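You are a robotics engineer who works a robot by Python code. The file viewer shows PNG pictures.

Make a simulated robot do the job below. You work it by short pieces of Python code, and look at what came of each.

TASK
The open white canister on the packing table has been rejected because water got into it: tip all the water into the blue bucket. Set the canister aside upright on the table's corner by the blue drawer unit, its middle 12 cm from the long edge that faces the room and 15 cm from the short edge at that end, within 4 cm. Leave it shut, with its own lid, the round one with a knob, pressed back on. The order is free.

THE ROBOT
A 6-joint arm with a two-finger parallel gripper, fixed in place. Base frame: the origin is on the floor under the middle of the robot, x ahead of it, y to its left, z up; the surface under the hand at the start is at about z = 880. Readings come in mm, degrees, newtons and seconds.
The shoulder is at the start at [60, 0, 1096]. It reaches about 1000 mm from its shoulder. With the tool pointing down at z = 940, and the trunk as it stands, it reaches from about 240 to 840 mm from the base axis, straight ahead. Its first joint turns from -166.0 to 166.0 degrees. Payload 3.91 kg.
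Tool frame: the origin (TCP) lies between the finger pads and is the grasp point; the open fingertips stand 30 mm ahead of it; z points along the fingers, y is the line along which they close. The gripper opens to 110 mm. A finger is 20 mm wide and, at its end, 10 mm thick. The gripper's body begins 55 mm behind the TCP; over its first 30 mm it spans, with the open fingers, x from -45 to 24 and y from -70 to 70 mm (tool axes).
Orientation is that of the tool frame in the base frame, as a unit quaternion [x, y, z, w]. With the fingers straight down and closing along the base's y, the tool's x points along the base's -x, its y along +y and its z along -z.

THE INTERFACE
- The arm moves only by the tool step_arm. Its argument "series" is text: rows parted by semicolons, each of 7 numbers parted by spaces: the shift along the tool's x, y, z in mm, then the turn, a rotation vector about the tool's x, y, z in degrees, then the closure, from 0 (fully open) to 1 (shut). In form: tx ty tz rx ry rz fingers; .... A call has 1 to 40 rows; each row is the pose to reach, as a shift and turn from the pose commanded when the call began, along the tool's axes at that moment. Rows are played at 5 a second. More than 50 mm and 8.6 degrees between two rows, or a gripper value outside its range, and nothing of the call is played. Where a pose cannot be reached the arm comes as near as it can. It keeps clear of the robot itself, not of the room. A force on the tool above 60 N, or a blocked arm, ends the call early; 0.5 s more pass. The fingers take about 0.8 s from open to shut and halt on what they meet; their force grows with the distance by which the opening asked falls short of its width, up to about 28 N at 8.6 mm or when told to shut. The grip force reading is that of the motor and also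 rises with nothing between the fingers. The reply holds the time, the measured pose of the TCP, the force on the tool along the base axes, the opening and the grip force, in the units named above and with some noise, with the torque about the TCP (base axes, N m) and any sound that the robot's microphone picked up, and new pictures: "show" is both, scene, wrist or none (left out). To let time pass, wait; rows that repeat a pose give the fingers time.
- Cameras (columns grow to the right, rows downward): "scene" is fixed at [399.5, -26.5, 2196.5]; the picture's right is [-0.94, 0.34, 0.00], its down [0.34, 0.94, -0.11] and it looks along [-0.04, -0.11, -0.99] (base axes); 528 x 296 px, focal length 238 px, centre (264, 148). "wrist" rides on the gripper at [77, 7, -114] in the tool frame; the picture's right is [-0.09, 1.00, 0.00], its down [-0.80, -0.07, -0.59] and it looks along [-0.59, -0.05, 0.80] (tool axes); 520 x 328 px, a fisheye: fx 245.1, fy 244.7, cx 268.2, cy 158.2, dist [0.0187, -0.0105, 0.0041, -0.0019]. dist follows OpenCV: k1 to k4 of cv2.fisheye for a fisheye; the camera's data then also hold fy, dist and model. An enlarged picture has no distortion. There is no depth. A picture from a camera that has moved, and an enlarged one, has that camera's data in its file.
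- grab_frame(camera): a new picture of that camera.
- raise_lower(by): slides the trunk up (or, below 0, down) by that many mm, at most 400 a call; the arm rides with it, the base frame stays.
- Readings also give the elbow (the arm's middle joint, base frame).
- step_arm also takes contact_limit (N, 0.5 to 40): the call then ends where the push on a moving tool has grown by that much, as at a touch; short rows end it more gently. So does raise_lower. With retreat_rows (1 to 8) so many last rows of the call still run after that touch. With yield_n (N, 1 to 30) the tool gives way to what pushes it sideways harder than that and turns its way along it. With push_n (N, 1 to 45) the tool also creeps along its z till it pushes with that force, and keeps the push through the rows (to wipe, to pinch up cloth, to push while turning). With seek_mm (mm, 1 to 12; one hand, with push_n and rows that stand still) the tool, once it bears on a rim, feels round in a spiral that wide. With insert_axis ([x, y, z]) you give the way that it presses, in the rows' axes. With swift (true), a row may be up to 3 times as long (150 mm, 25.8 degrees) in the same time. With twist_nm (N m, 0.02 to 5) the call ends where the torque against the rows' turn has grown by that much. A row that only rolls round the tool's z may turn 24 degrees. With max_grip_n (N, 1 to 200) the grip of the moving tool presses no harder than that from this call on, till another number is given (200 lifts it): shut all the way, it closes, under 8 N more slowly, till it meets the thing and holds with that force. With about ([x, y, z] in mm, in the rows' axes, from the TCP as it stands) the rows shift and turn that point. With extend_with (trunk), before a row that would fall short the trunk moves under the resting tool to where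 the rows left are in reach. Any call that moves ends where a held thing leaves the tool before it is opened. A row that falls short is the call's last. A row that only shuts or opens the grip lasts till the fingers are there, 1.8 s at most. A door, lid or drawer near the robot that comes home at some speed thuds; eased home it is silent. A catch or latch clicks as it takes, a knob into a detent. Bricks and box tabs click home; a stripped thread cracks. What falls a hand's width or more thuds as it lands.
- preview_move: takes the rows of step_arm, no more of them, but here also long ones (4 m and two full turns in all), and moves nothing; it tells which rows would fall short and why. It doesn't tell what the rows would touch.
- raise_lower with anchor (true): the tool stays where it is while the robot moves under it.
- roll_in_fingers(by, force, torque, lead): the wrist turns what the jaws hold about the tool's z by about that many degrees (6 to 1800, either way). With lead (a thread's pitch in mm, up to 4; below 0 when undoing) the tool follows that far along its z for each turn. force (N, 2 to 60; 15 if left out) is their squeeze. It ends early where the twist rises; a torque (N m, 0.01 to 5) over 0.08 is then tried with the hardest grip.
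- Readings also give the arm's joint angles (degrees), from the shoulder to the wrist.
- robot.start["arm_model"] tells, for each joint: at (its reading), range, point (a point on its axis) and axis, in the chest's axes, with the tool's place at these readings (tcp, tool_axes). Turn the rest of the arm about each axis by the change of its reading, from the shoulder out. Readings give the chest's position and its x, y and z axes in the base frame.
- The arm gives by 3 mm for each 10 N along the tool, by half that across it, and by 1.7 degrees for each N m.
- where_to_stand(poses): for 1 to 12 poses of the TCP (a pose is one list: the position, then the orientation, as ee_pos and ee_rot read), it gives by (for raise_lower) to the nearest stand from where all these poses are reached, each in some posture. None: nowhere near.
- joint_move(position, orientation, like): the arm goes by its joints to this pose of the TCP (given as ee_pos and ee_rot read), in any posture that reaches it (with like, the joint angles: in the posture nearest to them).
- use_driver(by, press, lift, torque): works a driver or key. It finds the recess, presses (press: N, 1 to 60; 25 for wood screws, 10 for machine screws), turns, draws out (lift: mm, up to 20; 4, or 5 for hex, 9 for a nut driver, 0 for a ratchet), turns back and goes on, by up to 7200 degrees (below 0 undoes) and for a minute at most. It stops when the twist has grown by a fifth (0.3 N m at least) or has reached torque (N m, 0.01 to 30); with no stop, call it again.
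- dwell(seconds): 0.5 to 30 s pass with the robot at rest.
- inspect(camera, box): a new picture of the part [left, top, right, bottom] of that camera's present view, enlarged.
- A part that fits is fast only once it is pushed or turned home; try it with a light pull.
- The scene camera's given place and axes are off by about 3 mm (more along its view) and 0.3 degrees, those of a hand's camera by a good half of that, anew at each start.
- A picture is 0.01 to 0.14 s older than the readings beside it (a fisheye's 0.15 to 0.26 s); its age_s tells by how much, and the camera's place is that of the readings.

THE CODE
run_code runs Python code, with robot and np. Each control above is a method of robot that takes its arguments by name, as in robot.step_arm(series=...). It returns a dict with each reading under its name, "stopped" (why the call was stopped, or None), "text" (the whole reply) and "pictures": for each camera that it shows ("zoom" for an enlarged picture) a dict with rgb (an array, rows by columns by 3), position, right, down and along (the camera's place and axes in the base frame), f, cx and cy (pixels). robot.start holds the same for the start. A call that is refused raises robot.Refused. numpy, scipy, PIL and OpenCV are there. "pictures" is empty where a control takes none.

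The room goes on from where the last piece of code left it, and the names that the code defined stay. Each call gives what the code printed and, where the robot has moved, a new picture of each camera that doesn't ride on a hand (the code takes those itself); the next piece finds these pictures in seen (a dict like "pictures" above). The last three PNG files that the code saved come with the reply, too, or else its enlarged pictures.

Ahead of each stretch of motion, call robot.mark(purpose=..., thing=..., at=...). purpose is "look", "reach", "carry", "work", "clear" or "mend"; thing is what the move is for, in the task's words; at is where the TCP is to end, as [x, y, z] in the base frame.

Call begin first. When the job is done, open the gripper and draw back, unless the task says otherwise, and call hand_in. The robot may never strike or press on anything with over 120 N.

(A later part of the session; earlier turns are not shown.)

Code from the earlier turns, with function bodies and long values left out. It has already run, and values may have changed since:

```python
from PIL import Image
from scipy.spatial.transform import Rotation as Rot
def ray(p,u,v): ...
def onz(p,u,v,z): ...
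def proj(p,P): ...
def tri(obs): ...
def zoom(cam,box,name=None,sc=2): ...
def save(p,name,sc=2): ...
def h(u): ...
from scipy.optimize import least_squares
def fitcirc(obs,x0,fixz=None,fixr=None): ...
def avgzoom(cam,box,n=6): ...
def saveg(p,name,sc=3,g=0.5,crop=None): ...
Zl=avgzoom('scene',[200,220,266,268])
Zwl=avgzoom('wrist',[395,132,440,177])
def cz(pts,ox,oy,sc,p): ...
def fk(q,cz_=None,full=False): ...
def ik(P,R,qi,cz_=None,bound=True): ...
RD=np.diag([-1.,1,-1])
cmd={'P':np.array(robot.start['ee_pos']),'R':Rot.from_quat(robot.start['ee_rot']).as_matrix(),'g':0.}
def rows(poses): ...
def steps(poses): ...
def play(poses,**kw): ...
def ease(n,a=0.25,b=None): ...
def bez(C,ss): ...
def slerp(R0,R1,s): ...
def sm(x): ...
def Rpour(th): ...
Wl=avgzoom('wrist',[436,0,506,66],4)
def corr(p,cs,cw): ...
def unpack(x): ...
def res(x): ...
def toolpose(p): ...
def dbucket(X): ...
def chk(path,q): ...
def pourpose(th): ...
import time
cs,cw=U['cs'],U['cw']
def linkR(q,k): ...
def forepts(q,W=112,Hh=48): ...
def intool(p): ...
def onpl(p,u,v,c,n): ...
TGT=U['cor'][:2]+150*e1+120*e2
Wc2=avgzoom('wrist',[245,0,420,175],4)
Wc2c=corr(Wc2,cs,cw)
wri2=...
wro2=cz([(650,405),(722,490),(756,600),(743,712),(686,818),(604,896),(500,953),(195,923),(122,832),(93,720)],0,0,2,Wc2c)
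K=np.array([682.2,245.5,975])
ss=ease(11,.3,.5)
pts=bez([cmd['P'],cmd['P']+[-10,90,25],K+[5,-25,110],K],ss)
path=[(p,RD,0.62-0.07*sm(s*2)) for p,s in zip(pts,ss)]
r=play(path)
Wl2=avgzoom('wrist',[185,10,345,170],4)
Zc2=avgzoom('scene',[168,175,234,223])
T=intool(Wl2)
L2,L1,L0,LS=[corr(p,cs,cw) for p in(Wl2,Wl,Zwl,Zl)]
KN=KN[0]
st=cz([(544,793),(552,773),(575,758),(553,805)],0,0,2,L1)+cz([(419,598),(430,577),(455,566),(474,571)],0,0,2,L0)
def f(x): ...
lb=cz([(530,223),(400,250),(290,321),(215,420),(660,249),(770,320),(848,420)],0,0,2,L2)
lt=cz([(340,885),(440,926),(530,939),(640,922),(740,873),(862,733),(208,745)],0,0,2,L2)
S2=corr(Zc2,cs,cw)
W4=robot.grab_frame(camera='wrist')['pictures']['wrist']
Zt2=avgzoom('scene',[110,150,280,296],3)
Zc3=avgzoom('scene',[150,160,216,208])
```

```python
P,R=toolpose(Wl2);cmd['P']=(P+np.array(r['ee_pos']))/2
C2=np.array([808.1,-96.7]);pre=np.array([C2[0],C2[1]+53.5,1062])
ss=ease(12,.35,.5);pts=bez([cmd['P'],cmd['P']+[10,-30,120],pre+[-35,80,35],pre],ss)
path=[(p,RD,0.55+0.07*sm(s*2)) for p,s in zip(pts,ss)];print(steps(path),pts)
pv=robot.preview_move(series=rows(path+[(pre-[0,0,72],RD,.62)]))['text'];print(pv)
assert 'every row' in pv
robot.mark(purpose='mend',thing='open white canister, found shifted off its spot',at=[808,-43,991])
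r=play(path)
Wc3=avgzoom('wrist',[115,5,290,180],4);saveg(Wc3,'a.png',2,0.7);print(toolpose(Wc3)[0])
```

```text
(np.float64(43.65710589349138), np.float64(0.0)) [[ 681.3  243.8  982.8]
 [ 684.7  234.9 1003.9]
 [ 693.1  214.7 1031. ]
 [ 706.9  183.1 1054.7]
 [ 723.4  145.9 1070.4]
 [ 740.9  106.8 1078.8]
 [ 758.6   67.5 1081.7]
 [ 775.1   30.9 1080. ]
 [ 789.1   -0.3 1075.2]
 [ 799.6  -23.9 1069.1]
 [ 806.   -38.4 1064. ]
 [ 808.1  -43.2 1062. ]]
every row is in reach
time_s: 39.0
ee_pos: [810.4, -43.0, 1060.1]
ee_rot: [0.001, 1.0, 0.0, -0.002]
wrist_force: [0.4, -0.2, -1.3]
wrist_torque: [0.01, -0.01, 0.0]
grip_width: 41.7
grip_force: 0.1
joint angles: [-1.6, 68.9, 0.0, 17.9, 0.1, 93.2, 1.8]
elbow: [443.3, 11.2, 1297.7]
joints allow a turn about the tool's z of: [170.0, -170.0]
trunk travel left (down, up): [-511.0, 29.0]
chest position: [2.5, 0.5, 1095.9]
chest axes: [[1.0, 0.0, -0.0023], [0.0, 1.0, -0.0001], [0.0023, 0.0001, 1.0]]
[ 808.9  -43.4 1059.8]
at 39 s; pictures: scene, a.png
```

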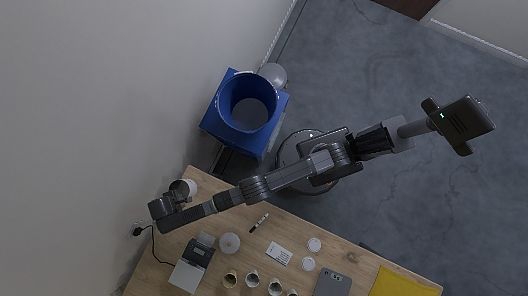

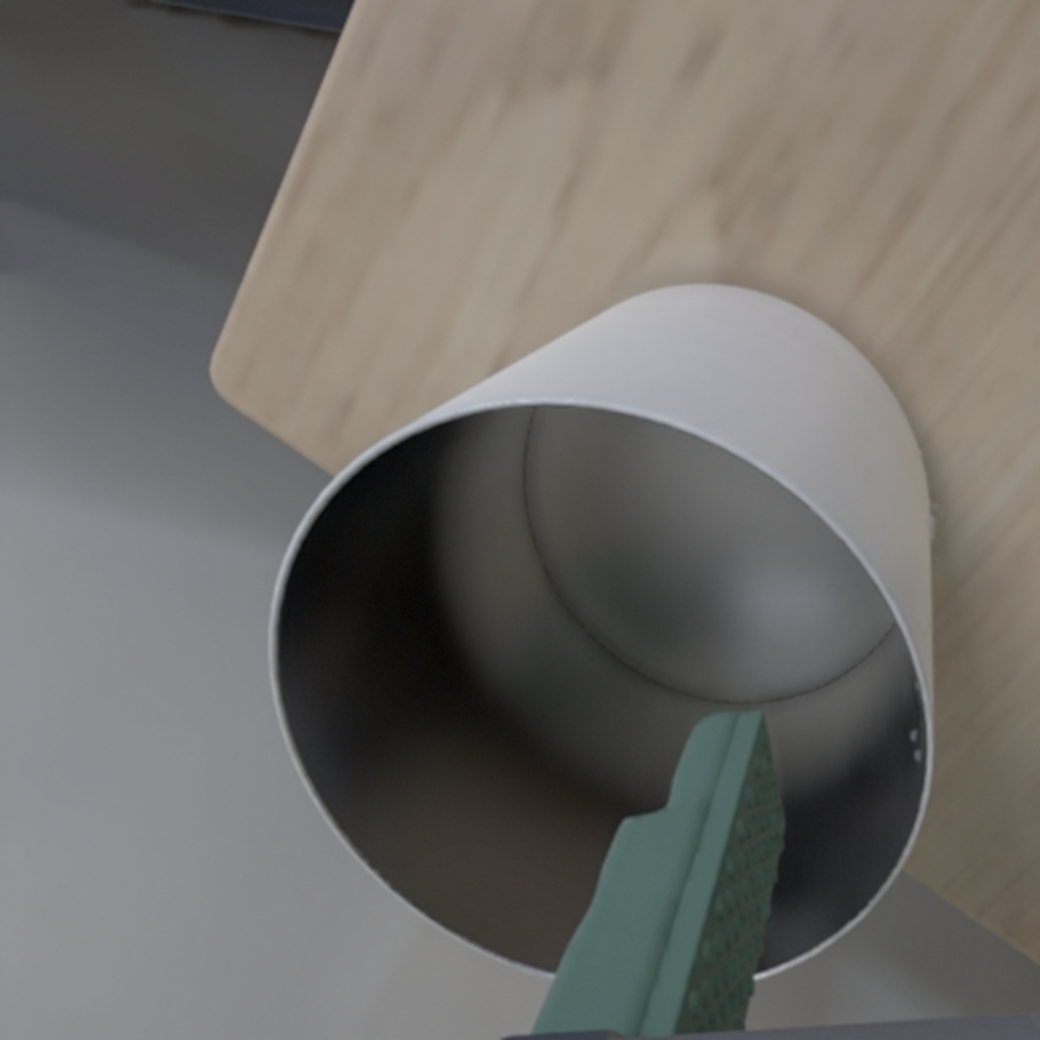

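```python
c3=fitcirc(cz([(530,406),(430,428),(340,487),(290,570),(276,660),(305,770),(380,875),(480,944),(820,942),(890,875),(926,760),(895,622),(820,515),(700,438),(610,410)],0,0,2,corr(Wc3,cs,cw)),[808,-97,1012,52],fixr=51.9);print(c3);c3=c3[0]
assert np.linalg.norm(c3[:2]-C2)<5
G2=np.array([c3[0]+0.5,c3[1]+50.8,993.])
ss=ease(6,.4);pts=bez([cmd['P'],G2+[0,0,40],G2],ss)
robot.mark(purpose='mend',thing='open white canister, found shifted off its spot',at=G2.round().tolist())
r=play([(p,RD,0.62+0.13*s) for p,s in zip(pts,ss)]+[(G2,RD,1.0)])
assert r['stopped'] is None and 1.5<r['grip_width']<6
zg=r['ee_pos'][2]
GP2=np.array([TGT[0]+0.5,TGT[1]+50.8,993.])
robot.mark(purpose='mend',thing='canister back to its spot on the table corner',at=GP2.round().tolist())
ss=ease(9,.4,.5);pts=bez([G2,G2+[-3,3,28],GP2+[3,-3,28],GP2+[0,0,5]],ss)
r=play([(p,RD,1.0) for p in pts])
r=play([(GP2+[0,0,z],RD,1.0) for z in (2,0,-1.5,-3,-4,-5)],contact_limit=3,show='wrist');save(r['pictures']['wrist'],'a.png')
```

```text
(array([ 809.6,  -95.3, 1011.6,   52. ]), array([-0.2, -0.2, -0. , -0. ,  0.3,  0.2,  0.2, -0.4, -0.3,  0.2,  0.1,
       -0.1,  0.3, -0.1,  0. ]))
time_s: 41.1
ee_pos: [810.1, -45.4, 990.4]
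ee_rot: [0.001, 1.0, 0.0, 0.0]
wrist_force: [0.9, 0.1, -0.7]
wrist_torque: [0.11, 0.02, 0.02]
grip_width: 2.7
grip_force: 27.6
joint angles: [-1.6, 71.6, 0.0, 23.3, 0.0, 85.1, 1.7]
elbow: [452.1, 11.4, 1277.0]
joints allow a turn about the tool's z of: [170.0, -170.0]
trunk travel left (down, up): [-511.0, 29.0]
chest position: [2.5, 0.3, 1095.9]
chest axes: [[1.0, 0.0, -0.0023], [0.0, 1.0, 0.0001], [0.0023, -0.0001, 1.0]]
time_s: 44.0
ee_pos: [744.0, 19.2, 996.7]
ee_rot: [0.0, 1.0, 0.003, -0.002]
wrist_force: [0.1, -0.2, -2.1]
wrist_torque: [0.1, -0.02, 0.0]
grip_width: 2.7
grip_force: 27.8
joint angles: [-6.9, 60.1, 0.0, 46.3, 0.3, 73.7, 7.0]
elbow: [402.9, 44.5, 1353.4]
joints allow a turn about the tool's z of: [160.0, -180.0]
trunk travel left (down, up): [-511.0, 29.0]
chest position: [2.5, 0.6, 1095.9]
chest axes: [[1.0, 0.0, -0.0023], [0.0, 1.0, -0.0002], [0.0023, 0.0002, 1.0]]
time_s: 45.5
ee_pos: [742.9, 17.8, 992.3]
ee_rot: [0.0, 1.0, 0.003, -0.002]
wrist_force: [-1.0, -1.3, -1.7]
wrist_torque: [0.07, -0.02, 0.0]
grip_width: 2.7
grip_force: 27.7
joint angles: [-6.9, 60.2, 0.0, 47.0, 0.2, 72.8, 7.0]
elbow: [407.6, 40.0, 1353.1]
joints allow a turn about the tool's z of: [160.0, -180.0]
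trunk travel left (down, up): [-511.0, 29.0]
chest position: [2.4, 0.7, 1095.9]
chest axes: [[1.0, -0.0001, -0.0022], [0.0001, 1.0, -0.0002], [0.0022, 0.0002, 1.0]]
stopped in row 5: the force on the tool changed by as much as was asked; the commanded pose now lies on the row's line, as far along as the tool got
at 46 s; pictures: scene, a.png
```

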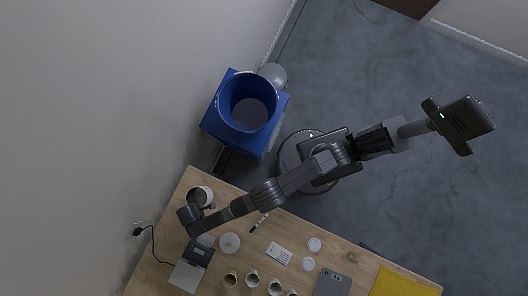

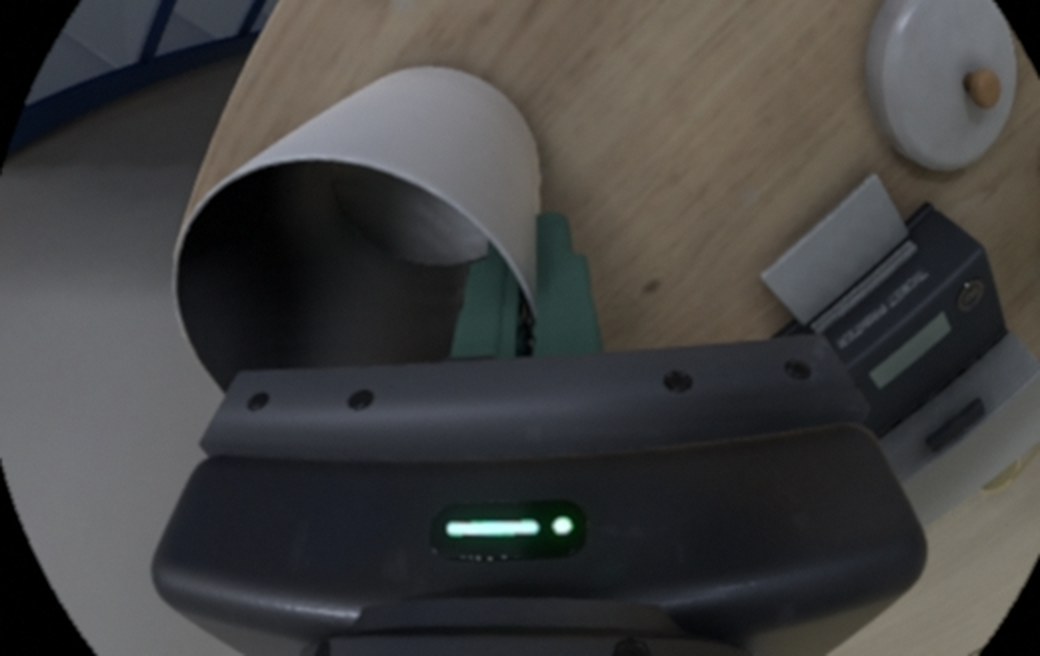

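```python
P,R=toolpose(r['pictures']['wrist']);cmd['P']=(P+np.array(r['ee_pos']))/2;cmd['R']=R
B=cmd['P']-[0,0,0.8];UP=B+[0,4,72]
robot.mark(purpose='clear',thing='open white canister',at=UP.round().tolist())
r=play([(B,R,0.62)]+[(B+(UP-B)*s,slerp(R,RD,s),0.62) for s in ease(6,.35,.6)])
Wc4=avgzoom('wrist',[115,5,290,180],4);saveg(Wc4,'a.png',2,0.7);print(toolpose(Wc4)[0])
K=np.array([684,245.7,962])
ss=ease(10,.3,.5);pts=bez([cmd['P'],cmd['P']+[-15,80,10],K+[5,-25,110],K],ss)
path=[(p,RD,0.62) for p,s in zip(pts,ss)];print(steps(path))
robot.mark(purpose='reach',thing='round lid with a knob',at=[684,246,937])
r=play(path)
Wl3=avgzoom('wrist',[185,20,345,180],4);saveg(Wl3,'b.png',2,0.8);print(toolpose(Wl3)[0])
Zc4=avgzoom('scene',[165,160,231,215]);saveg(Zc4,'c.png',3,0.6)
```

```text
time_s: 47.7
ee_pos: [742.4, 22.2, 1064.0]
ee_rot: [0.0, 1.0, 0.003, -0.002]
wrist_force: [-0.2, 0.9, 0.1]
wrist_torque: [-0.03, 0.02, 0.02]
grip_width: 41.9
grip_force: 0.0
joint angles: [-7.3, 56.4, 0.0, 42.5, 0.2, 81.2, 7.4]
elbow: [391.2, 44.0, 1377.1]
joints allow a turn about the tool's z of: [160.0, -180.0]
trunk travel left (down, up): [-511.0, 29.0]
chest position: [2.1, 0.7, 1095.9]
chest axes: [[1.0, 0.0, -0.0019], [0.0, 1.0, -0.0002], [0.0019, 0.0002, 1.0]]
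[ 742.2   22.5 1063.6]
(np.float64(39.43717300272375), np.float64(5.177063061622509e-17))
time_s: 50.3
ee_pos: [684.6, 247.7, 960.8]
ee_rot: [0.001, 1.0, -0.001, -0.002]
wrist_force: [0.3, 0.5, 0.1]
wrist_torque: [-0.03, 0.0, 0.03]
grip_width: 41.9
grip_force: 0.0
joint angles: [-27.2, 61.0, 0.0, 50.7, 0.1, 68.4, 27.3]
elbow: [372.7, 159.8, 1346.7]
joints allow a turn about the tool's z of: [140.0, -200.0]
trunk travel left (down, up): [-511.0, 29.0]
chest position: [1.8, 1.7, 1095.6]
chest axes: [[1.0, 0.0, -0.0018], [0.0, 1.0, -0.001], [0.0018, 0.001, 1.0]]
[684.3 247.7 962.1]
at 50 s; pictures: scene, a.png, b.png, c.png
```

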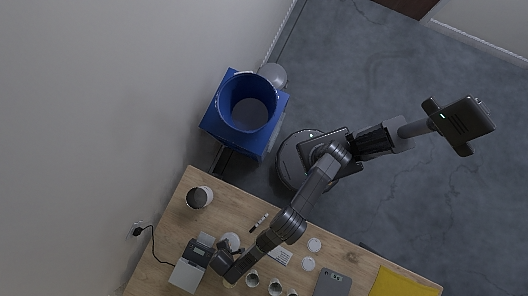

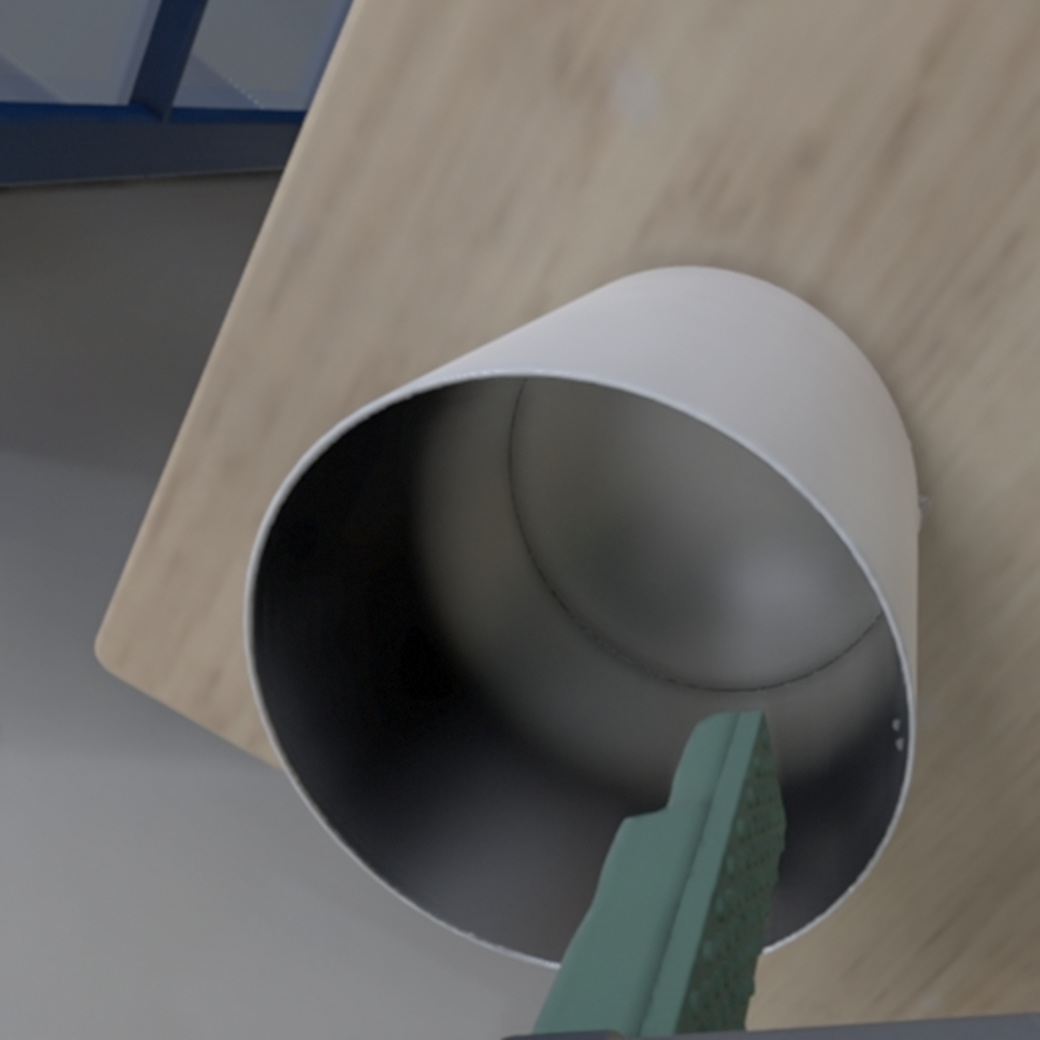

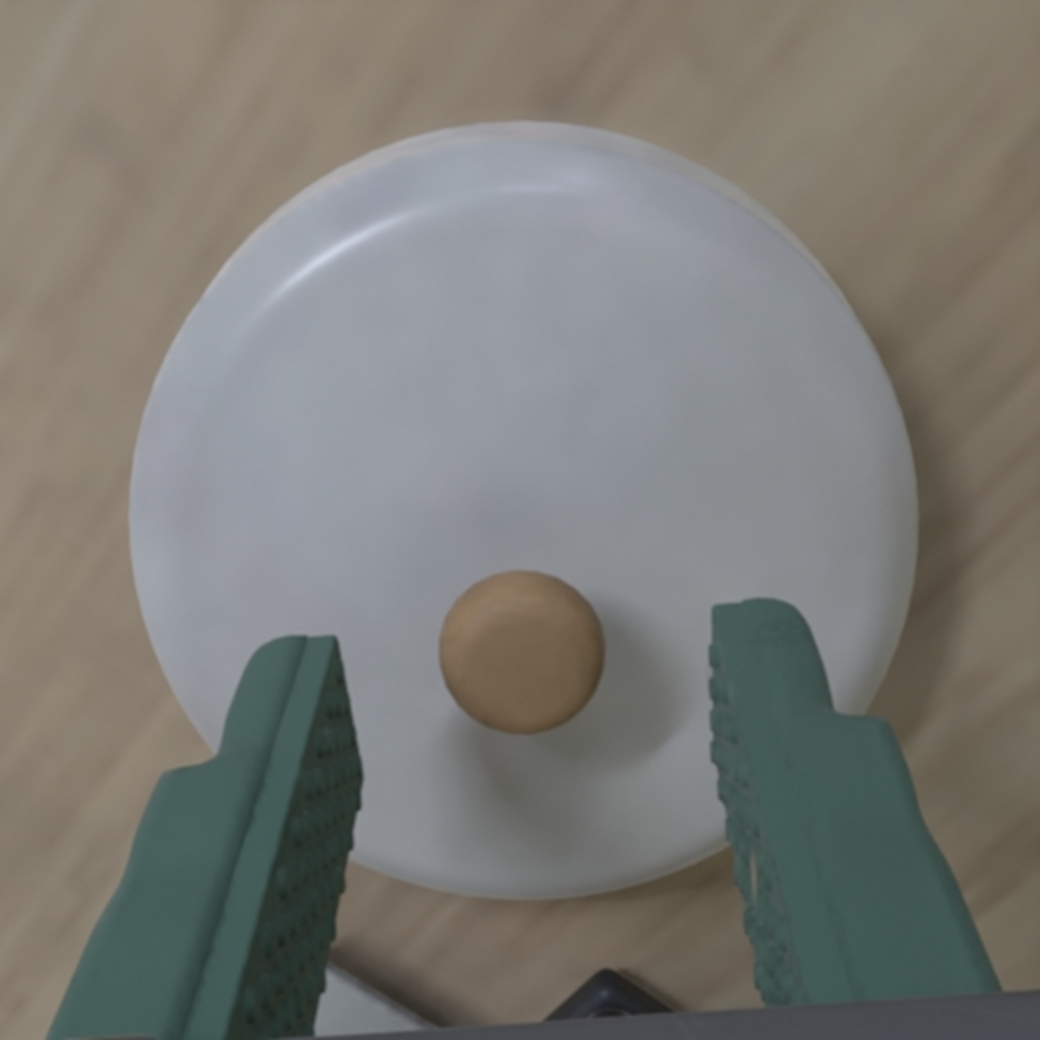

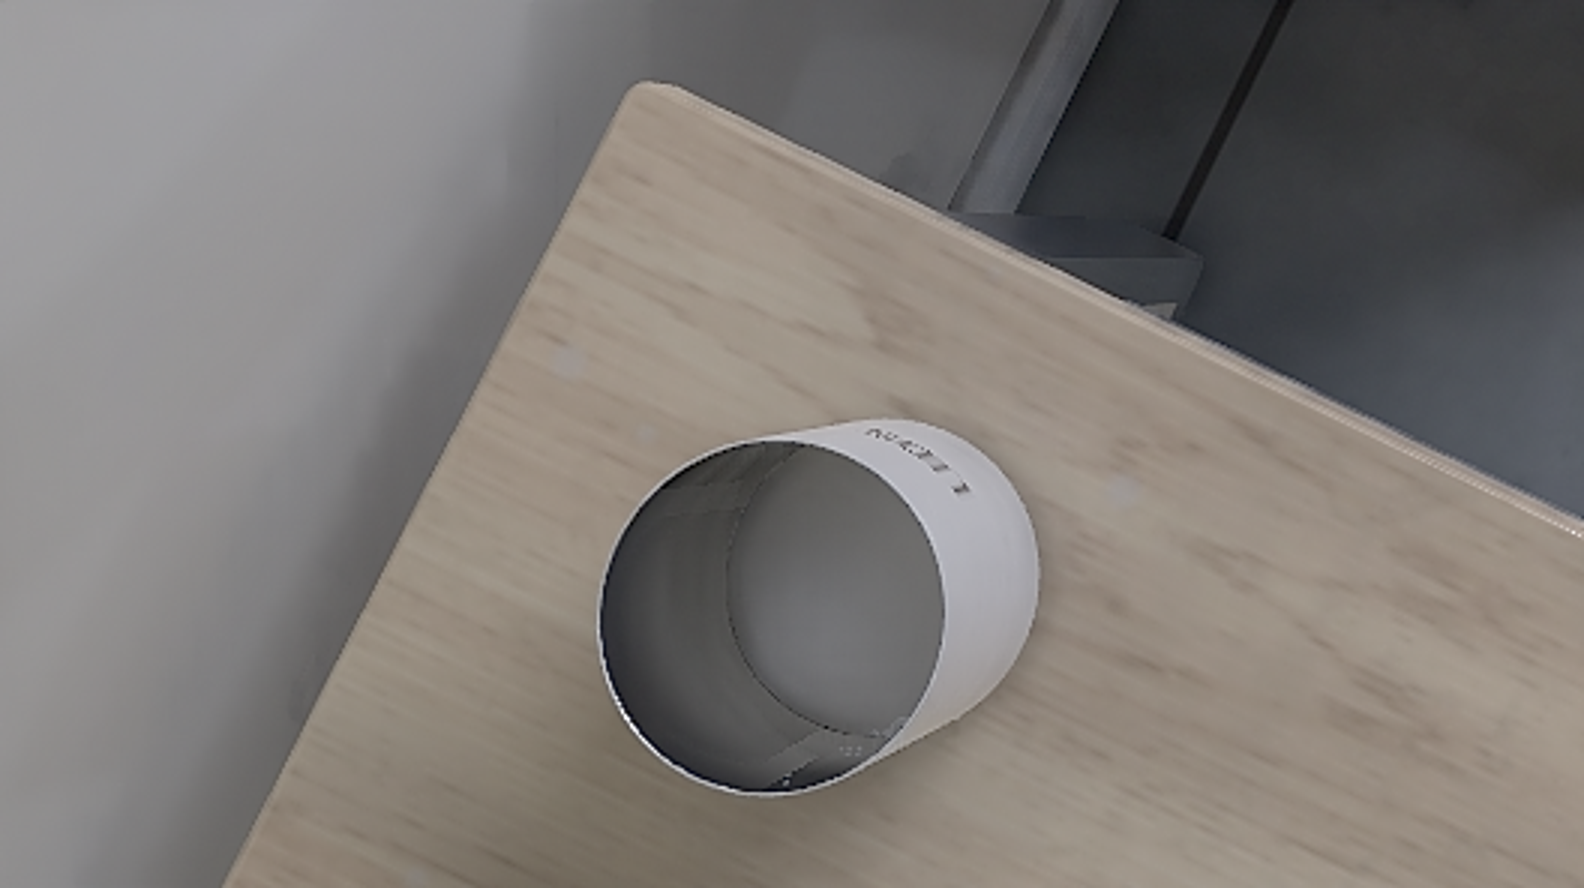

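```python
c4=fitcirc(cz([(520,377),(420,394),(330,446),(270,530),(252,625),(275,735),(345,845),(460,932),(820,915),(885,838),(909,730),(882,612),(810,500),(700,420),(610,385)],0,0,2,corr(Wc4,cs,cw)),[743,-31,1012,52],fixr=51.9);print(c4);c4=c4[0]
print('scene',fitcirc(cz([(603,620),(622,535),(685,466),(775,441),(865,467),(925,535),(945,615),(928,695),(865,767),(770,792),(685,770),(625,705)],0,0,3,corr(Zc4,cs,cw)),[744,-30,1012,52],fixz=1012)[0])
P,R=toolpose(Wl3);kn=onz(corr(Wl3,cs,cw),522/2,652/2,918.9);print(kn,P)
want=np.array([kn[0]+1.5,kn[1]+0.9,937.8])
cmd['P']=(P+np.array(r['ee_pos']))/2
ss=ease(4,.4,.6)
r=play([(cmd['P']+(want-cmd['P'])*s,RD,0.62+0.08*s) for s in ss]+[(want,RD,1.0)],show='wrist');save(r['pictures']['wrist'],'a.png')
```

```text
(array([ 739.2,  -31.8, 1015.5,   52. ]), array([-0.1, -0.2, -0.2, -0.1, -0.1, -0. ,  0.2,  0.2, -0.4,  0.1,  0. ,
       -0.2,  0.3,  0.1,  0.3]))
scene [ 737.9  -32.5 1012.    51.8]
[682.9 245.5 918.9] [684.3 247.7 962.1]
time_s: 52.7
ee_pos: [685.9, 245.8, 937.8]
ee_rot: [0.001, 1.0, -0.002, 0.001]
wrist_force: [0.1, 1.1, -0.9]
wrist_torque: [0.05, -0.02, -0.03]
grip_width: 19.1
grip_force: 28.5
joint angles: [-27.1, 62.7, 0.0, 51.6, -0.3, 65.7, 27.3]
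elbow: [380.5, 163.2, 1336.9]
joints allow a turn about the tool's z of: [140.0, -200.0]
trunk travel left (down, up): [-511.0, 29.0]
chest position: [1.8, 1.8, 1095.6]
chest axes: [[1.0, 0.0, -0.0018], [0.0, 1.0, -0.0011], [0.0018, 0.0011, 1.0]]
at 53 s; pictures: scene, a.png
```

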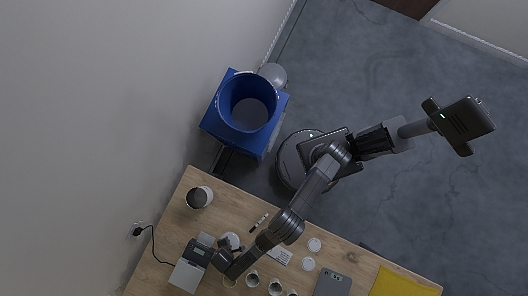

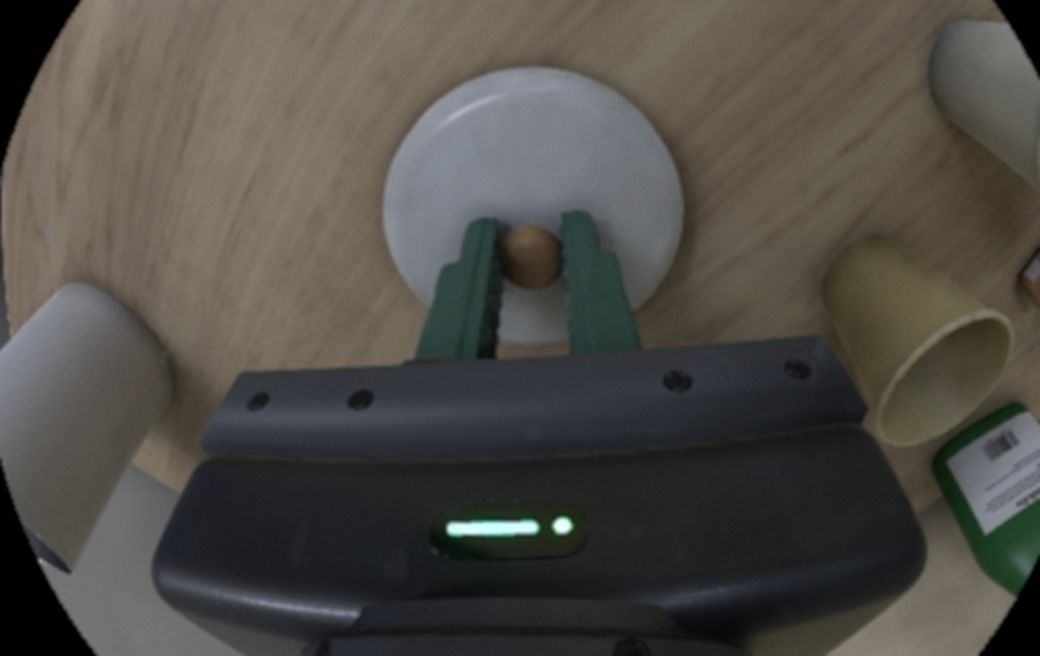

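```python
Wl4=avgzoom('wrist',[150,0,350,180],3);print(toolpose(Wl4)[0])
CC=np.array([739.5,-31.4])
A1=np.array([CC[0]-10,CC[1]+26,1096.])
ss=ease(13,.35,.6);pts=bez([cmd['P'],cmd['P']+[0,0,150],A1+[-40,120,22],A1],ss);print(pts)
robot.mark(purpose='carry',thing='round lid with a knob',at=[741,-31,1070])
r=play([(p,RD,1.0) for p in pts])
Wl5=avgzoom('wrist',[150,0,350,180],4);saveg(Wl5,'a.png',2,0.9);saveg(Wl4,'b.png',2,0.9);print(toolpose(Wl5)[0])
```

```text
[685.8 246.2 937.5]
[[ 684.4  246.3  944.9]
 [ 684.5  244.8  965.4]
 [ 684.8  238.4  996.1]
 [ 685.9  222.5 1031.2]
 [ 688.4  195.4 1062.1]
 [ 692.6  160.5 1083.8]
 [ 698.3  122.9 1096.1]
 [ 705.1   86.9 1101.5]
 [ 712.2   55.1 1102.3]
 [ 719.    29.1 1100.8]
 [ 724.5   10.1 1098.5]
 [ 728.2   -1.5 1096.7]
 [ 729.5   -5.4 1096. ]]
time_s: 56.4
ee_pos: [729.6, -6.3, 1095.0]
ee_rot: [0.001, 1.0, -0.001, 0.0]
wrist_force: [0.5, 0.2, -1.2]
wrist_torque: [0.0, 0.02, 0.0]
grip_width: 19.1
grip_force: 27.7
joint angles: [-5.1, 52.9, 0.0, 44.2, -0.2, 82.8, 5.2]
elbow: [370.6, 28.8, 1396.1]
joints allow a turn about the tool's z of: [160.0, -170.0]
trunk travel left (down, up): [-511.0, 29.0]
chest position: [2.3, 0.6, 1095.8]
chest axes: [[1.0, 0.0, -0.0019], [0.0, 1.0, -0.0001], [0.0019, 0.0001, 1.0]]
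[ 728.1   -7.4 1094.2]
at 56 s; pictures: scene, a.png, b.png
```

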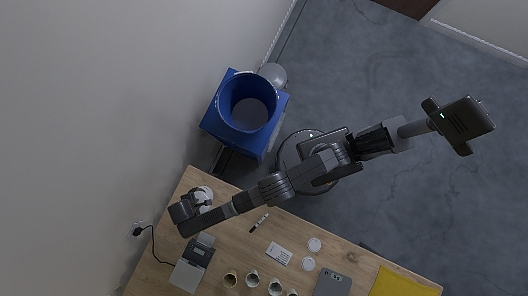

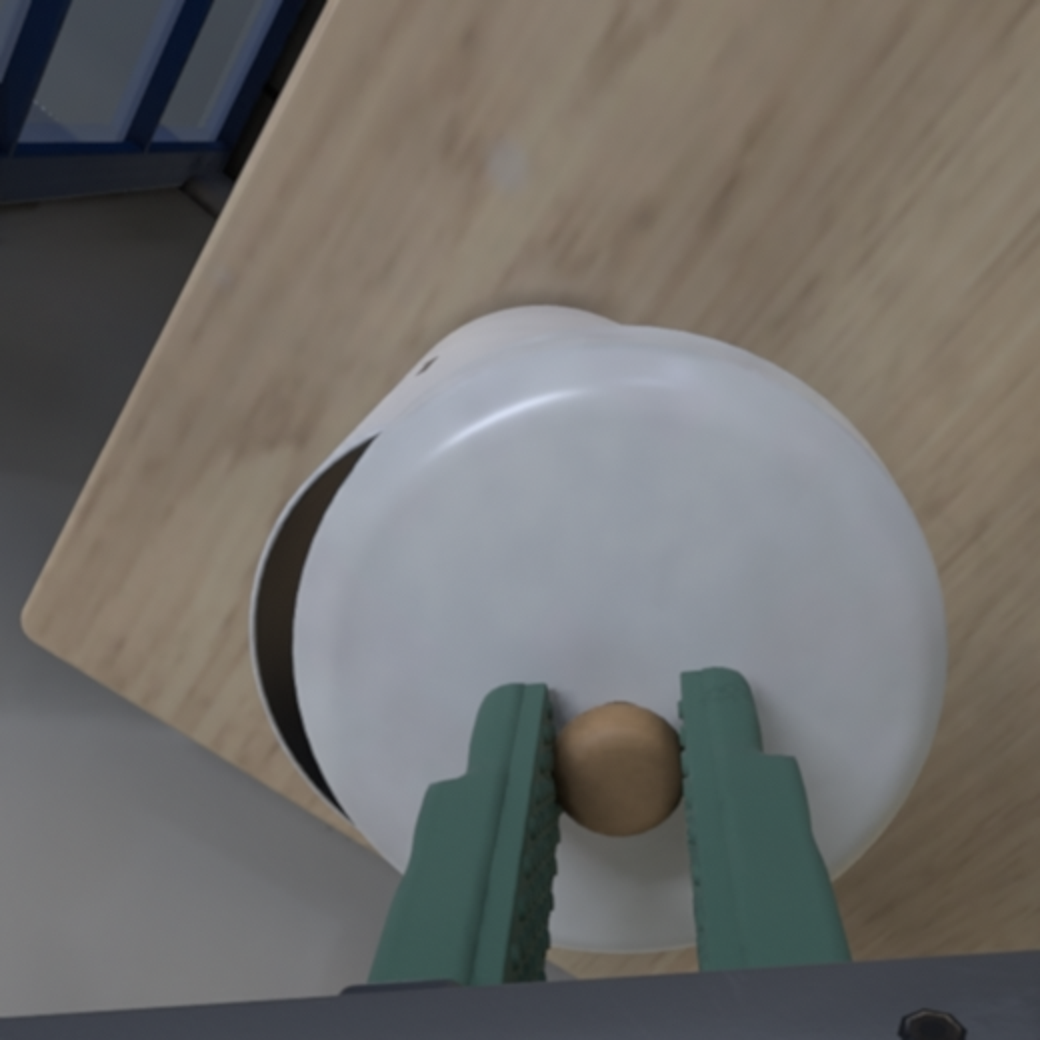

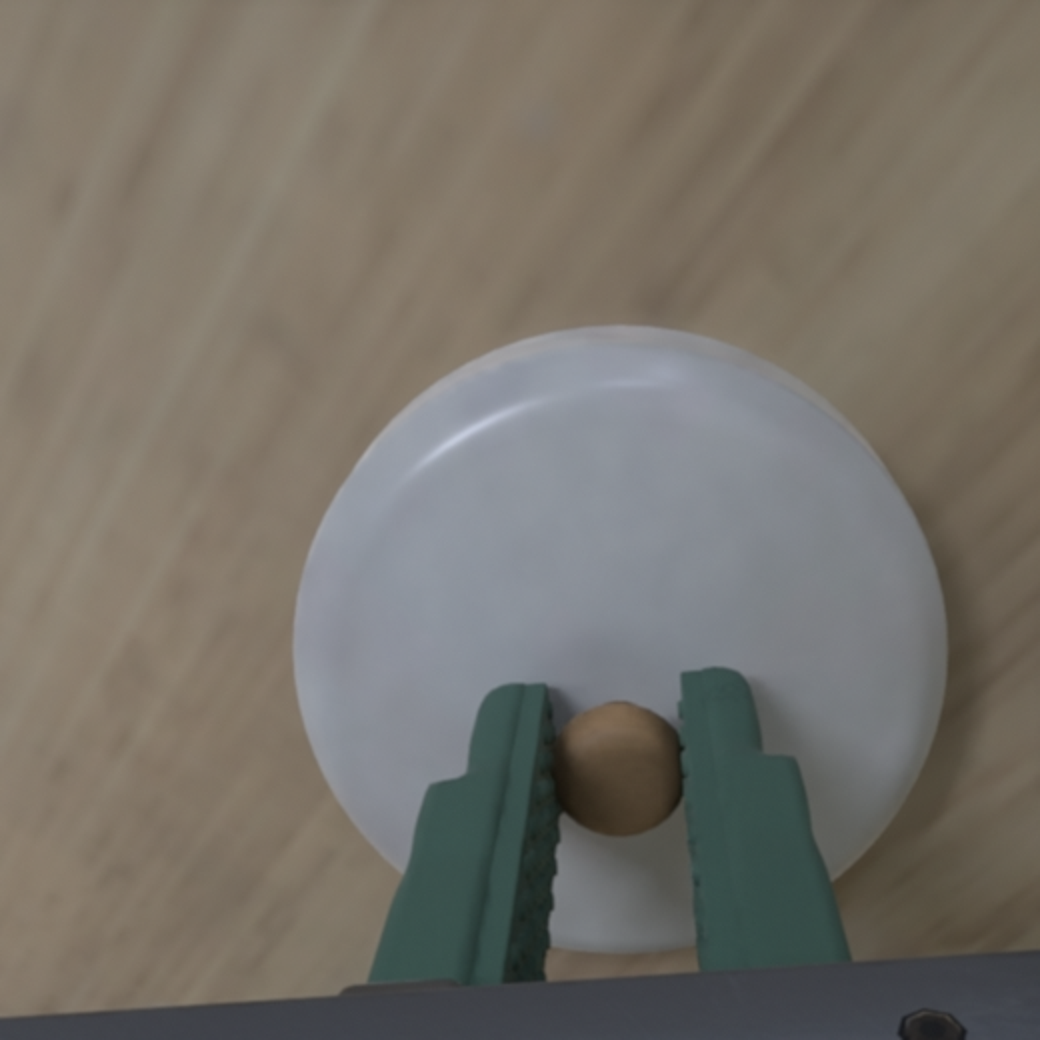

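```python
T=intool(Wl5);P,R=toolpose(Wl5)
print('knob in tool',onz(T,619/2,769/2,18.7))
print('lid bottom in tool',fitcirc(cz([(620,324),(500,346),(410,402),(750,352),(850,424)],0,0,2,T),[0,0,57,55],fixz=57.2,fixr=55.3))
print('lid top in tool',fitcirc(cz([(620,953),(560,949),(690,946),(400,870),(345,810),(850,866),(910,785)],0,0,2,T),[0,0,57,55],fixz=43))
Wq=corr(Wl5,cs,cw)
ri5=cz([(375,435),(320,474),(280,527),(258,595),(260,670),(285,740),(330,802)],0,0,2,Wq)
print('rim',fitcirc(ri5,[740,-31,1012,52],fixz=1012,fixr=51.9))
print('bottom',fitcirc(cz([(450,334),(490,313),(540,305),(580,310),(612,321)],0,0,2,Wq),[740,-31,880,52],fixz=880.4,fixr=53.2))
print('bottom earlier',fitcirc(cz([(630,277),(690,266),(760,280),(830,325),(880,385),(910,445)],0,0,2,corr(Wc4,cs,cw)),[740,-31,880,52],fixz=883.9,fixr=53.2))
print(P,Rot.from_matrix(RD.T@R).as_rotvec(degrees=True),Rot.from_matrix(RD.T@toolpose(Wl4)[1]).as_rotvec(degrees=True))
```

```text
knob in tool [ 1.9 -0.8 18.7]
lid bottom in tool (array([ 0.1, -1. , 57. , 55. ]), array([ 0.1,  0.1, -0.2,  0.1, -0.1]))
lid top in tool (array([-0.6, -0.8, 56.9, 53.7]), array([-0.1,  0.3, -0.1, -0.3,  0.2,  0.2, -0.1]))
rim (array([ 738.9,  -32.8, 1012. ,   52. ]), array([ 0.1,  0.1,  0.1, -0.1, -0.2, -0.1,  0.3]))
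bottom (array([739.3, -33.1, 880. ,  52. ]), array([-0.1,  0.1,  0.1, -0. , -0. ]))
bottom earlier (array([739.5, -32.5, 880. ,  52. ]), array([-0.2,  0.3,  0.3, -0.3, -0.5,  0.5]))
[ 728.1   -7.4 1094.2] [0.3 0.  0.1] [ 0.4 -0.1  0. ]
at 56 s; pictures: none, as the robot has not moved
```

```python
sil={'Zwl':cz([(220,400),(320,338),(420,305),(500,299),(580,314),(625,345),(665,382),(695,420),(706,475),(690,550),(640,625),(560,690),(500,720)],0,0,2,L0),
'Wl':cz([(314,880),(330,800),(380,710),(450,630),(530,577),(600,548),(680,531),(740,550),(762,610),(740,710),(680,805),(590,895),(500,951),(420,970),(360,964),(325,935)],0,0,2,L1)}
zs=np.arange(0,28,2.)
print('z     ',zs)
for k,o in sil.items():
    p=o[0][0];kk=onz(p,*({'Zwl':(481/2,624/2),'Wl':(613/2,773/2)}[k]),918.9)[:2]
    D=np.array([[np.linalg.norm(onz(p,u,v,880.4+z)[:2]-kk) for z in zs] for p,u,v in o]);print(k,kk);print(D);print('hull',D.min(0))
o=cz([(620,324),(500,346),(410,402),(355,465),(310,550),(293,640),(305,730),(345,810),(400,870),(620,953),(850,866),(910,785),(947,650),(925,535),(885,465),(850,424),(750,352)],0,0,2,T)
D=np.array([[np.linalg.norm(onz(p,u,v,57.2-z)[:2]-[1.9,-.8]) for z in zs] for p,u,v in o]);print(D);print('hull',D.min(0))
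im=Wl['rgbf'][250:500,140:400];im=((im-60)*2.2).clip(0,255).astype(np.uint8);Image.fromarray(im).resize((1040,1000),Image.BICUBIC).save('a.png')
Wz=avgzoom('wrist',[185,20,285,120],4);saveg(Wz,'b.png',2,1.2)
```

```text
z      [ 0.  2.  4.  6.  8. 10. 12. 14. 16. 18. 20. 22. 24. 26.]
Zwl [682.1 244.6]
[[54.1 56.1 58.1 60.1 62.1 64.1 66.1 68.1 70.1 72.1 74.1 76.1 78.1 80.1]
 [54.3 56.2 58.1 60.1 62.  64.  65.9 67.9 69.9 71.8 73.8 75.8 77.7 79.7]
 [54.6 56.2 57.8 59.5 61.2 62.9 64.6 66.4 68.1 69.9 71.7 73.5 75.3 77.2]
 [54.5 55.7 57.  58.3 59.6 61.  62.4 63.8 65.3 66.8 68.4 70.  71.5 73.2]
 [55.  55.5 56.2 56.9 57.6 58.5 59.4 60.4 61.4 62.5 63.6 64.8 66.  67.3]
 [54.7 54.7 54.8 54.9 55.2 55.5 55.9 56.4 57.  57.7 58.4 59.2 60.1 61. ]
 [57.1 56.5 56.  55.6 55.2 54.9 54.8 54.7 54.7 54.8 55.  55.2 55.6 56. ]
 [61.5 60.4 59.3 58.4 57.5 56.7 56.  55.3 54.8 54.3 53.9 53.6 53.4 53.3]
 [65.8 64.2 62.7 61.2 59.8 58.4 57.1 55.9 54.7 53.6 52.6 51.6 50.8 50. ]
 [70.9 68.9 66.9 64.9 63.  61.1 59.2 57.3 55.5 53.8 52.1 50.4 48.8 47.2]
 [74.4 72.1 69.9 67.6 65.3 63.  60.8 58.6 56.3 54.1 51.9 49.7 47.6 45.4]
 [75.3 72.9 70.5 68.1 65.7 63.3 60.9 58.5 56.1 53.7 51.3 48.9 46.6 44.2]
 [74.1 71.8 69.4 67.  64.7 62.3 59.9 57.6 55.2 52.8 50.5 48.1 45.8 43.4]]
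hull [54.1 54.7 54.8 54.9 55.2 54.9 54.8 54.7 54.7 52.8 50.5 48.1 45.8 43.4]
Wl [682.4 244.9]
[[53.6 55.  56.4 57.8 59.2 60.6 62.1 63.5 64.9 66.4 67.8 69.3 70.8 72.2]
 [54.3 55.9 57.4 59.  60.5 62.1 63.6 65.1 66.7 68.2 69.8 71.3 72.9 74.4]
 [54.8 56.1 57.5 58.8 60.2 61.6 63.  64.5 65.9 67.3 68.7 70.2 71.6 73.1]
 [55.5 56.4 57.4 58.4 59.4 60.4 61.5 62.6 63.7 64.8 66.  67.2 68.4 69.7]
 [54.6 54.9 55.3 55.7 56.2 56.7 57.3 58.  58.7 59.4 60.2 61.  61.9 62.8]
 [55.5 55.2 55.  54.8 54.8 54.7 54.8 54.9 55.1 55.3 55.7 56.  56.5 57. ]
 [60.4 59.4 58.4 57.5 56.6 55.9 55.1 54.5 53.9 53.5 53.  52.7 52.5 52.3]
 [66.1 64.4 62.8 61.3 59.8 58.3 56.9 55.5 54.2 52.9 51.7 50.6 49.5 48.6]
 [70.4 68.4 66.3 64.2 62.2 60.2 58.2 56.2 54.2 52.3 50.5 48.6 46.8 45.1]
 [74.4 72.  69.6 67.2 64.8 62.4 60.1 57.7 55.3 53.  50.6 48.2 45.9 43.5]
 [74.4 72.  69.6 67.2 64.8 62.4 60.  57.7 55.3 52.9 50.5 48.1 45.8 43.4]
 [71.4 69.3 67.2 65.2 63.1 61.  59.  57.  55.1 53.1 51.2 49.4 47.5 45.8]
 [66.2 64.6 63.1 61.7 60.3 58.9 57.6 56.3 55.1 54.  52.9 51.9 51.  50.2]
 [58.9 58.2 57.6 57.  56.5 56.1 55.7 55.4 55.2 55.1 55.  55.  55.1 55.3]
 [55.9 56.1 56.4 56.7 57.1 57.5 58.  58.5 59.1 59.8 60.5 61.2 62.  62.8]
 [54.8 55.7 56.6 57.5 58.5 59.6 60.6 61.7 62.8 63.9 65.1 66.3 67.5 68.7]]
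hull [53.6 54.9 55.  54.8 54.8 54.7 54.8 54.5 53.9 52.3 50.5 48.1 45.8 43.4]
[[53.6 53.9 54.1 54.4 54.6 54.9 55.2 55.4 55.7 55.9 56.2 56.4 56.7 57. ]
 [53.7 53.9 54.1 54.3 54.5 54.8 55.  55.2 55.4 55.6 55.8 56.1 56.3 56.5]
 [53.7 53.8 53.9 54.  54.1 54.2 54.3 54.4 54.5 54.6 54.7 54.9 55.  55.1]
 [54.1 54.  53.9 53.8 53.8 53.7 53.7 53.7 53.6 53.6 53.6 53.6 53.7 53.7]
 [55.7 55.4 55.1 54.8 54.5 54.2 53.9 53.7 53.4 53.2 53.  52.8 52.6 52.4]
 [58.1 57.5 56.9 56.3 55.7 55.1 54.6 54.1 53.6 53.1 52.6 52.1 51.7 51.3]
 [60.7 59.8 58.9 58.  57.1 56.3 55.4 54.6 53.8 53.  52.2 51.5 50.7 50. ]
 [62.8 61.6 60.5 59.3 58.2 57.  55.9 54.8 53.7 52.6 51.6 50.5 49.5 48.5]
 [64.5 63.2 61.8 60.4 59.1 57.7 56.4 55.  53.7 52.4 51.1 49.8 48.5 47.2]
 [68.1 66.4 64.7 63.  61.4 59.7 58.  56.3 54.7 53.  51.3 49.6 48.  46.3]
 [65.1 63.7 62.4 61.  59.7 58.4 57.1 55.8 54.5 53.2 51.9 50.7 49.4 48.2]
 [61.9 60.8 59.8 58.7 57.7 56.7 55.7 54.7 53.7 52.8 51.8 50.9 50.  49.1]
 [58.5 57.8 57.2 56.6 56.  55.5 54.9 54.4 53.9 53.4 52.9 52.4 52.  51.5]
 [55.7 55.5 55.2 55.  54.7 54.5 54.3 54.1 53.9 53.7 53.6 53.4 53.3 53.1]
 [54.3 54.3 54.2 54.1 54.1 54.1 54.  54.  54.  54.  54.  54.  54.1 54.1]
 [53.8 53.8 53.9 53.9 54.  54.1 54.1 54.2 54.3 54.4 54.5 54.6 54.7 54.8]
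 [53.7 53.9 54.1 54.3 54.5 54.7 54.9 55.1 55.3 55.5 55.8 56.  56.2 56.4]]
hull [53.6 53.8 53.9 53.8 53.8 53.7 53.7 53.7 53.4 52.4 51.1 49.6 48.  46.3]
at 56 s; pictures: a.png, b.png
```

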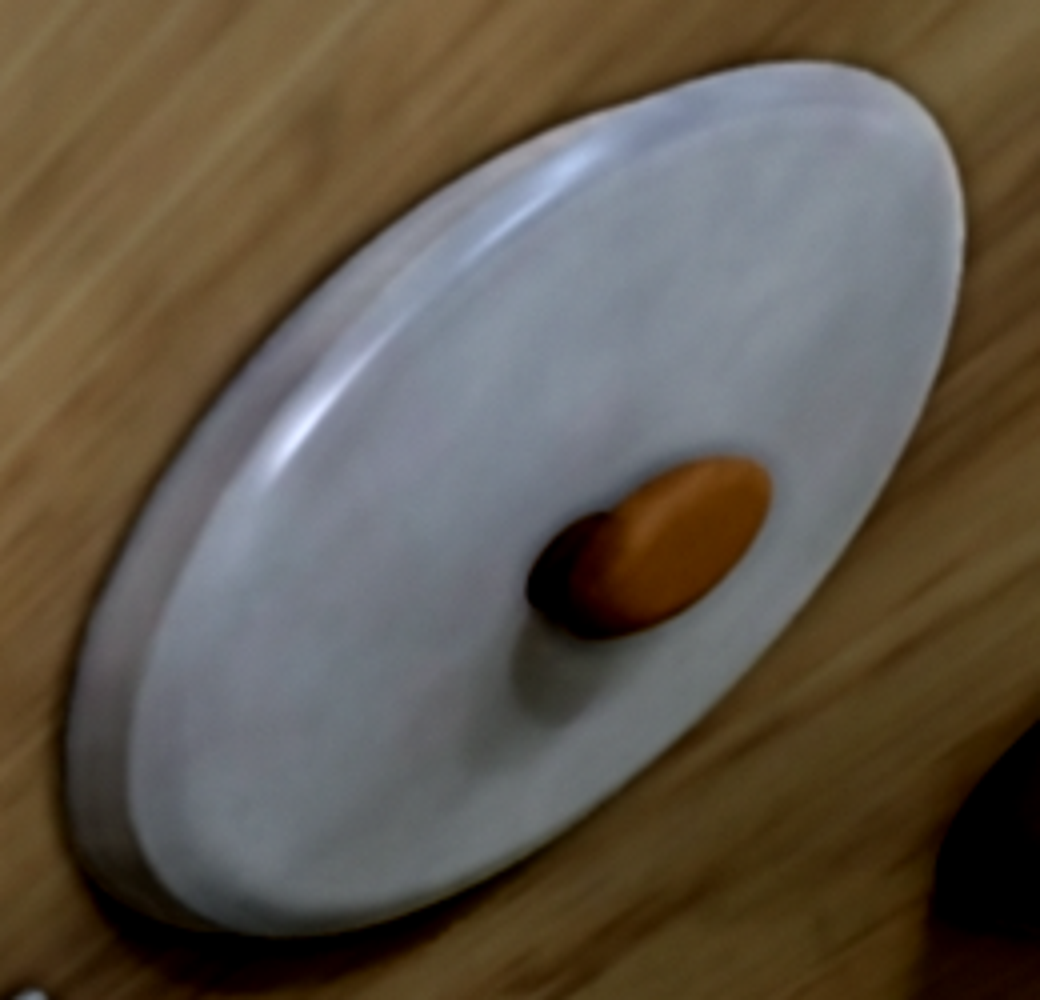

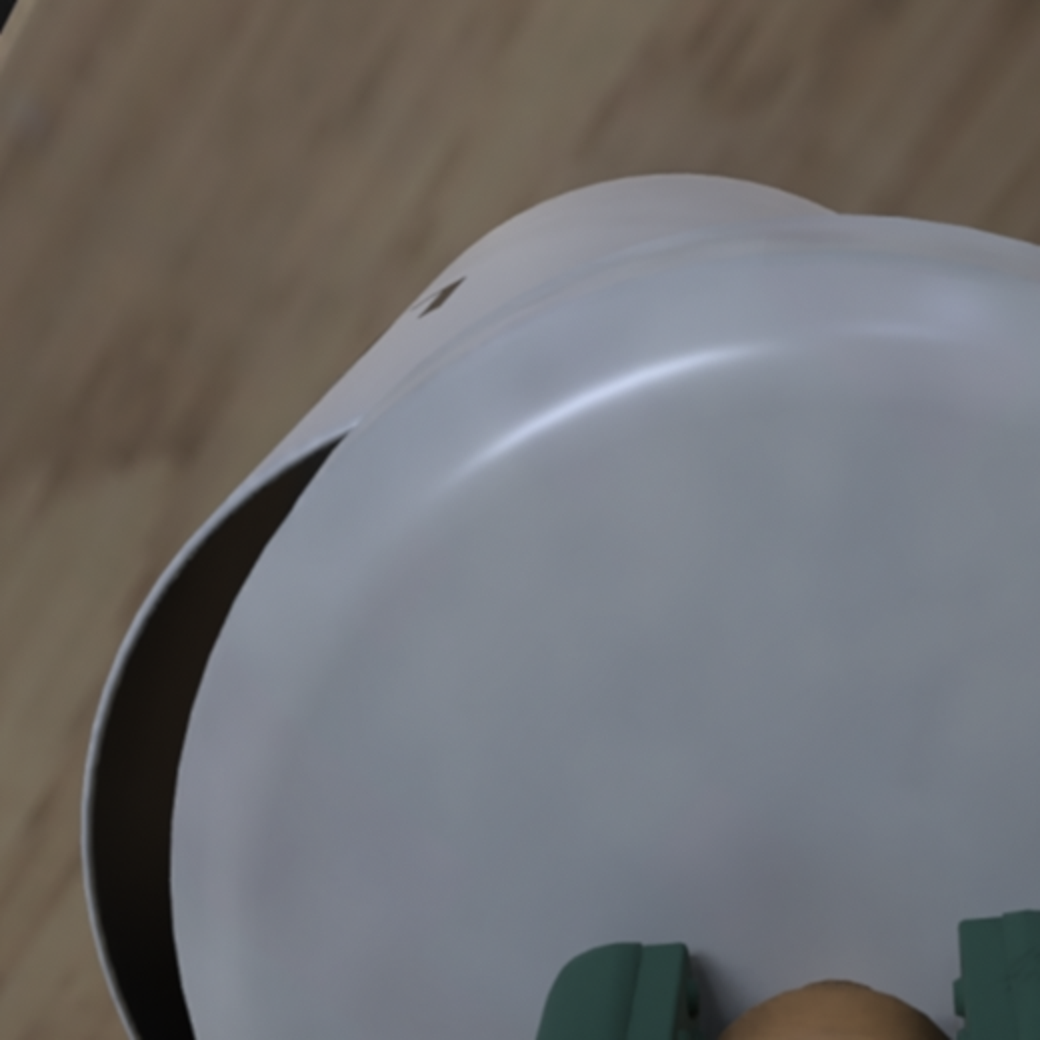

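```python
P,R=toolpose(Wl5);cmd['P']=(P+np.array(r['ee_pos'])+cmd['P'])/3
A2=np.array([740.4,-31.4,1073.5])
ss=ease(6,.3,.7);pts=bez([cmd['P'],A2+[0,0,17],A2],ss)
r=play([(p,RD,1.0) for p in pts])
Wl6=avgzoom('wrist',[215,5,315,105],4);saveg(Wl6,'a.png',2,1.1);print(toolpose(Wl6)[0])
Zs=avgzoom('scene',[165,175,231,223]);saveg(Zs,'b.png',3,0.7)
```

```text
time_s: 57.9
ee_pos: [740.7, -31.2, 1072.8]
ee_rot: [0.001, 1.0, -0.001, 0.0]
wrist_force: [-0.4, 0.0, -0.5]
wrist_torque: [-0.01, 0.04, 0.0]
grip_width: 19.1
grip_force: 27.9
joint angles: [-2.9, 55.5, 0.0, 42.7, -0.2, 81.7, 3.0]
elbow: [387.1, 15.6, 1379.9]
joints allow a turn about the tool's z of: [170.0, -170.0]
trunk travel left (down, up): [-511.0, 29.0]
chest position: [2.4, 0.5, 1095.8]
chest axes: [[1.0, 0.0, -0.002], [0.0, 1.0, -0.0001], [0.002, 0.0001, 1.0]]
[ 740.6  -32.3 1072.6]
at 58 s; pictures: scene, a.png, b.png
```

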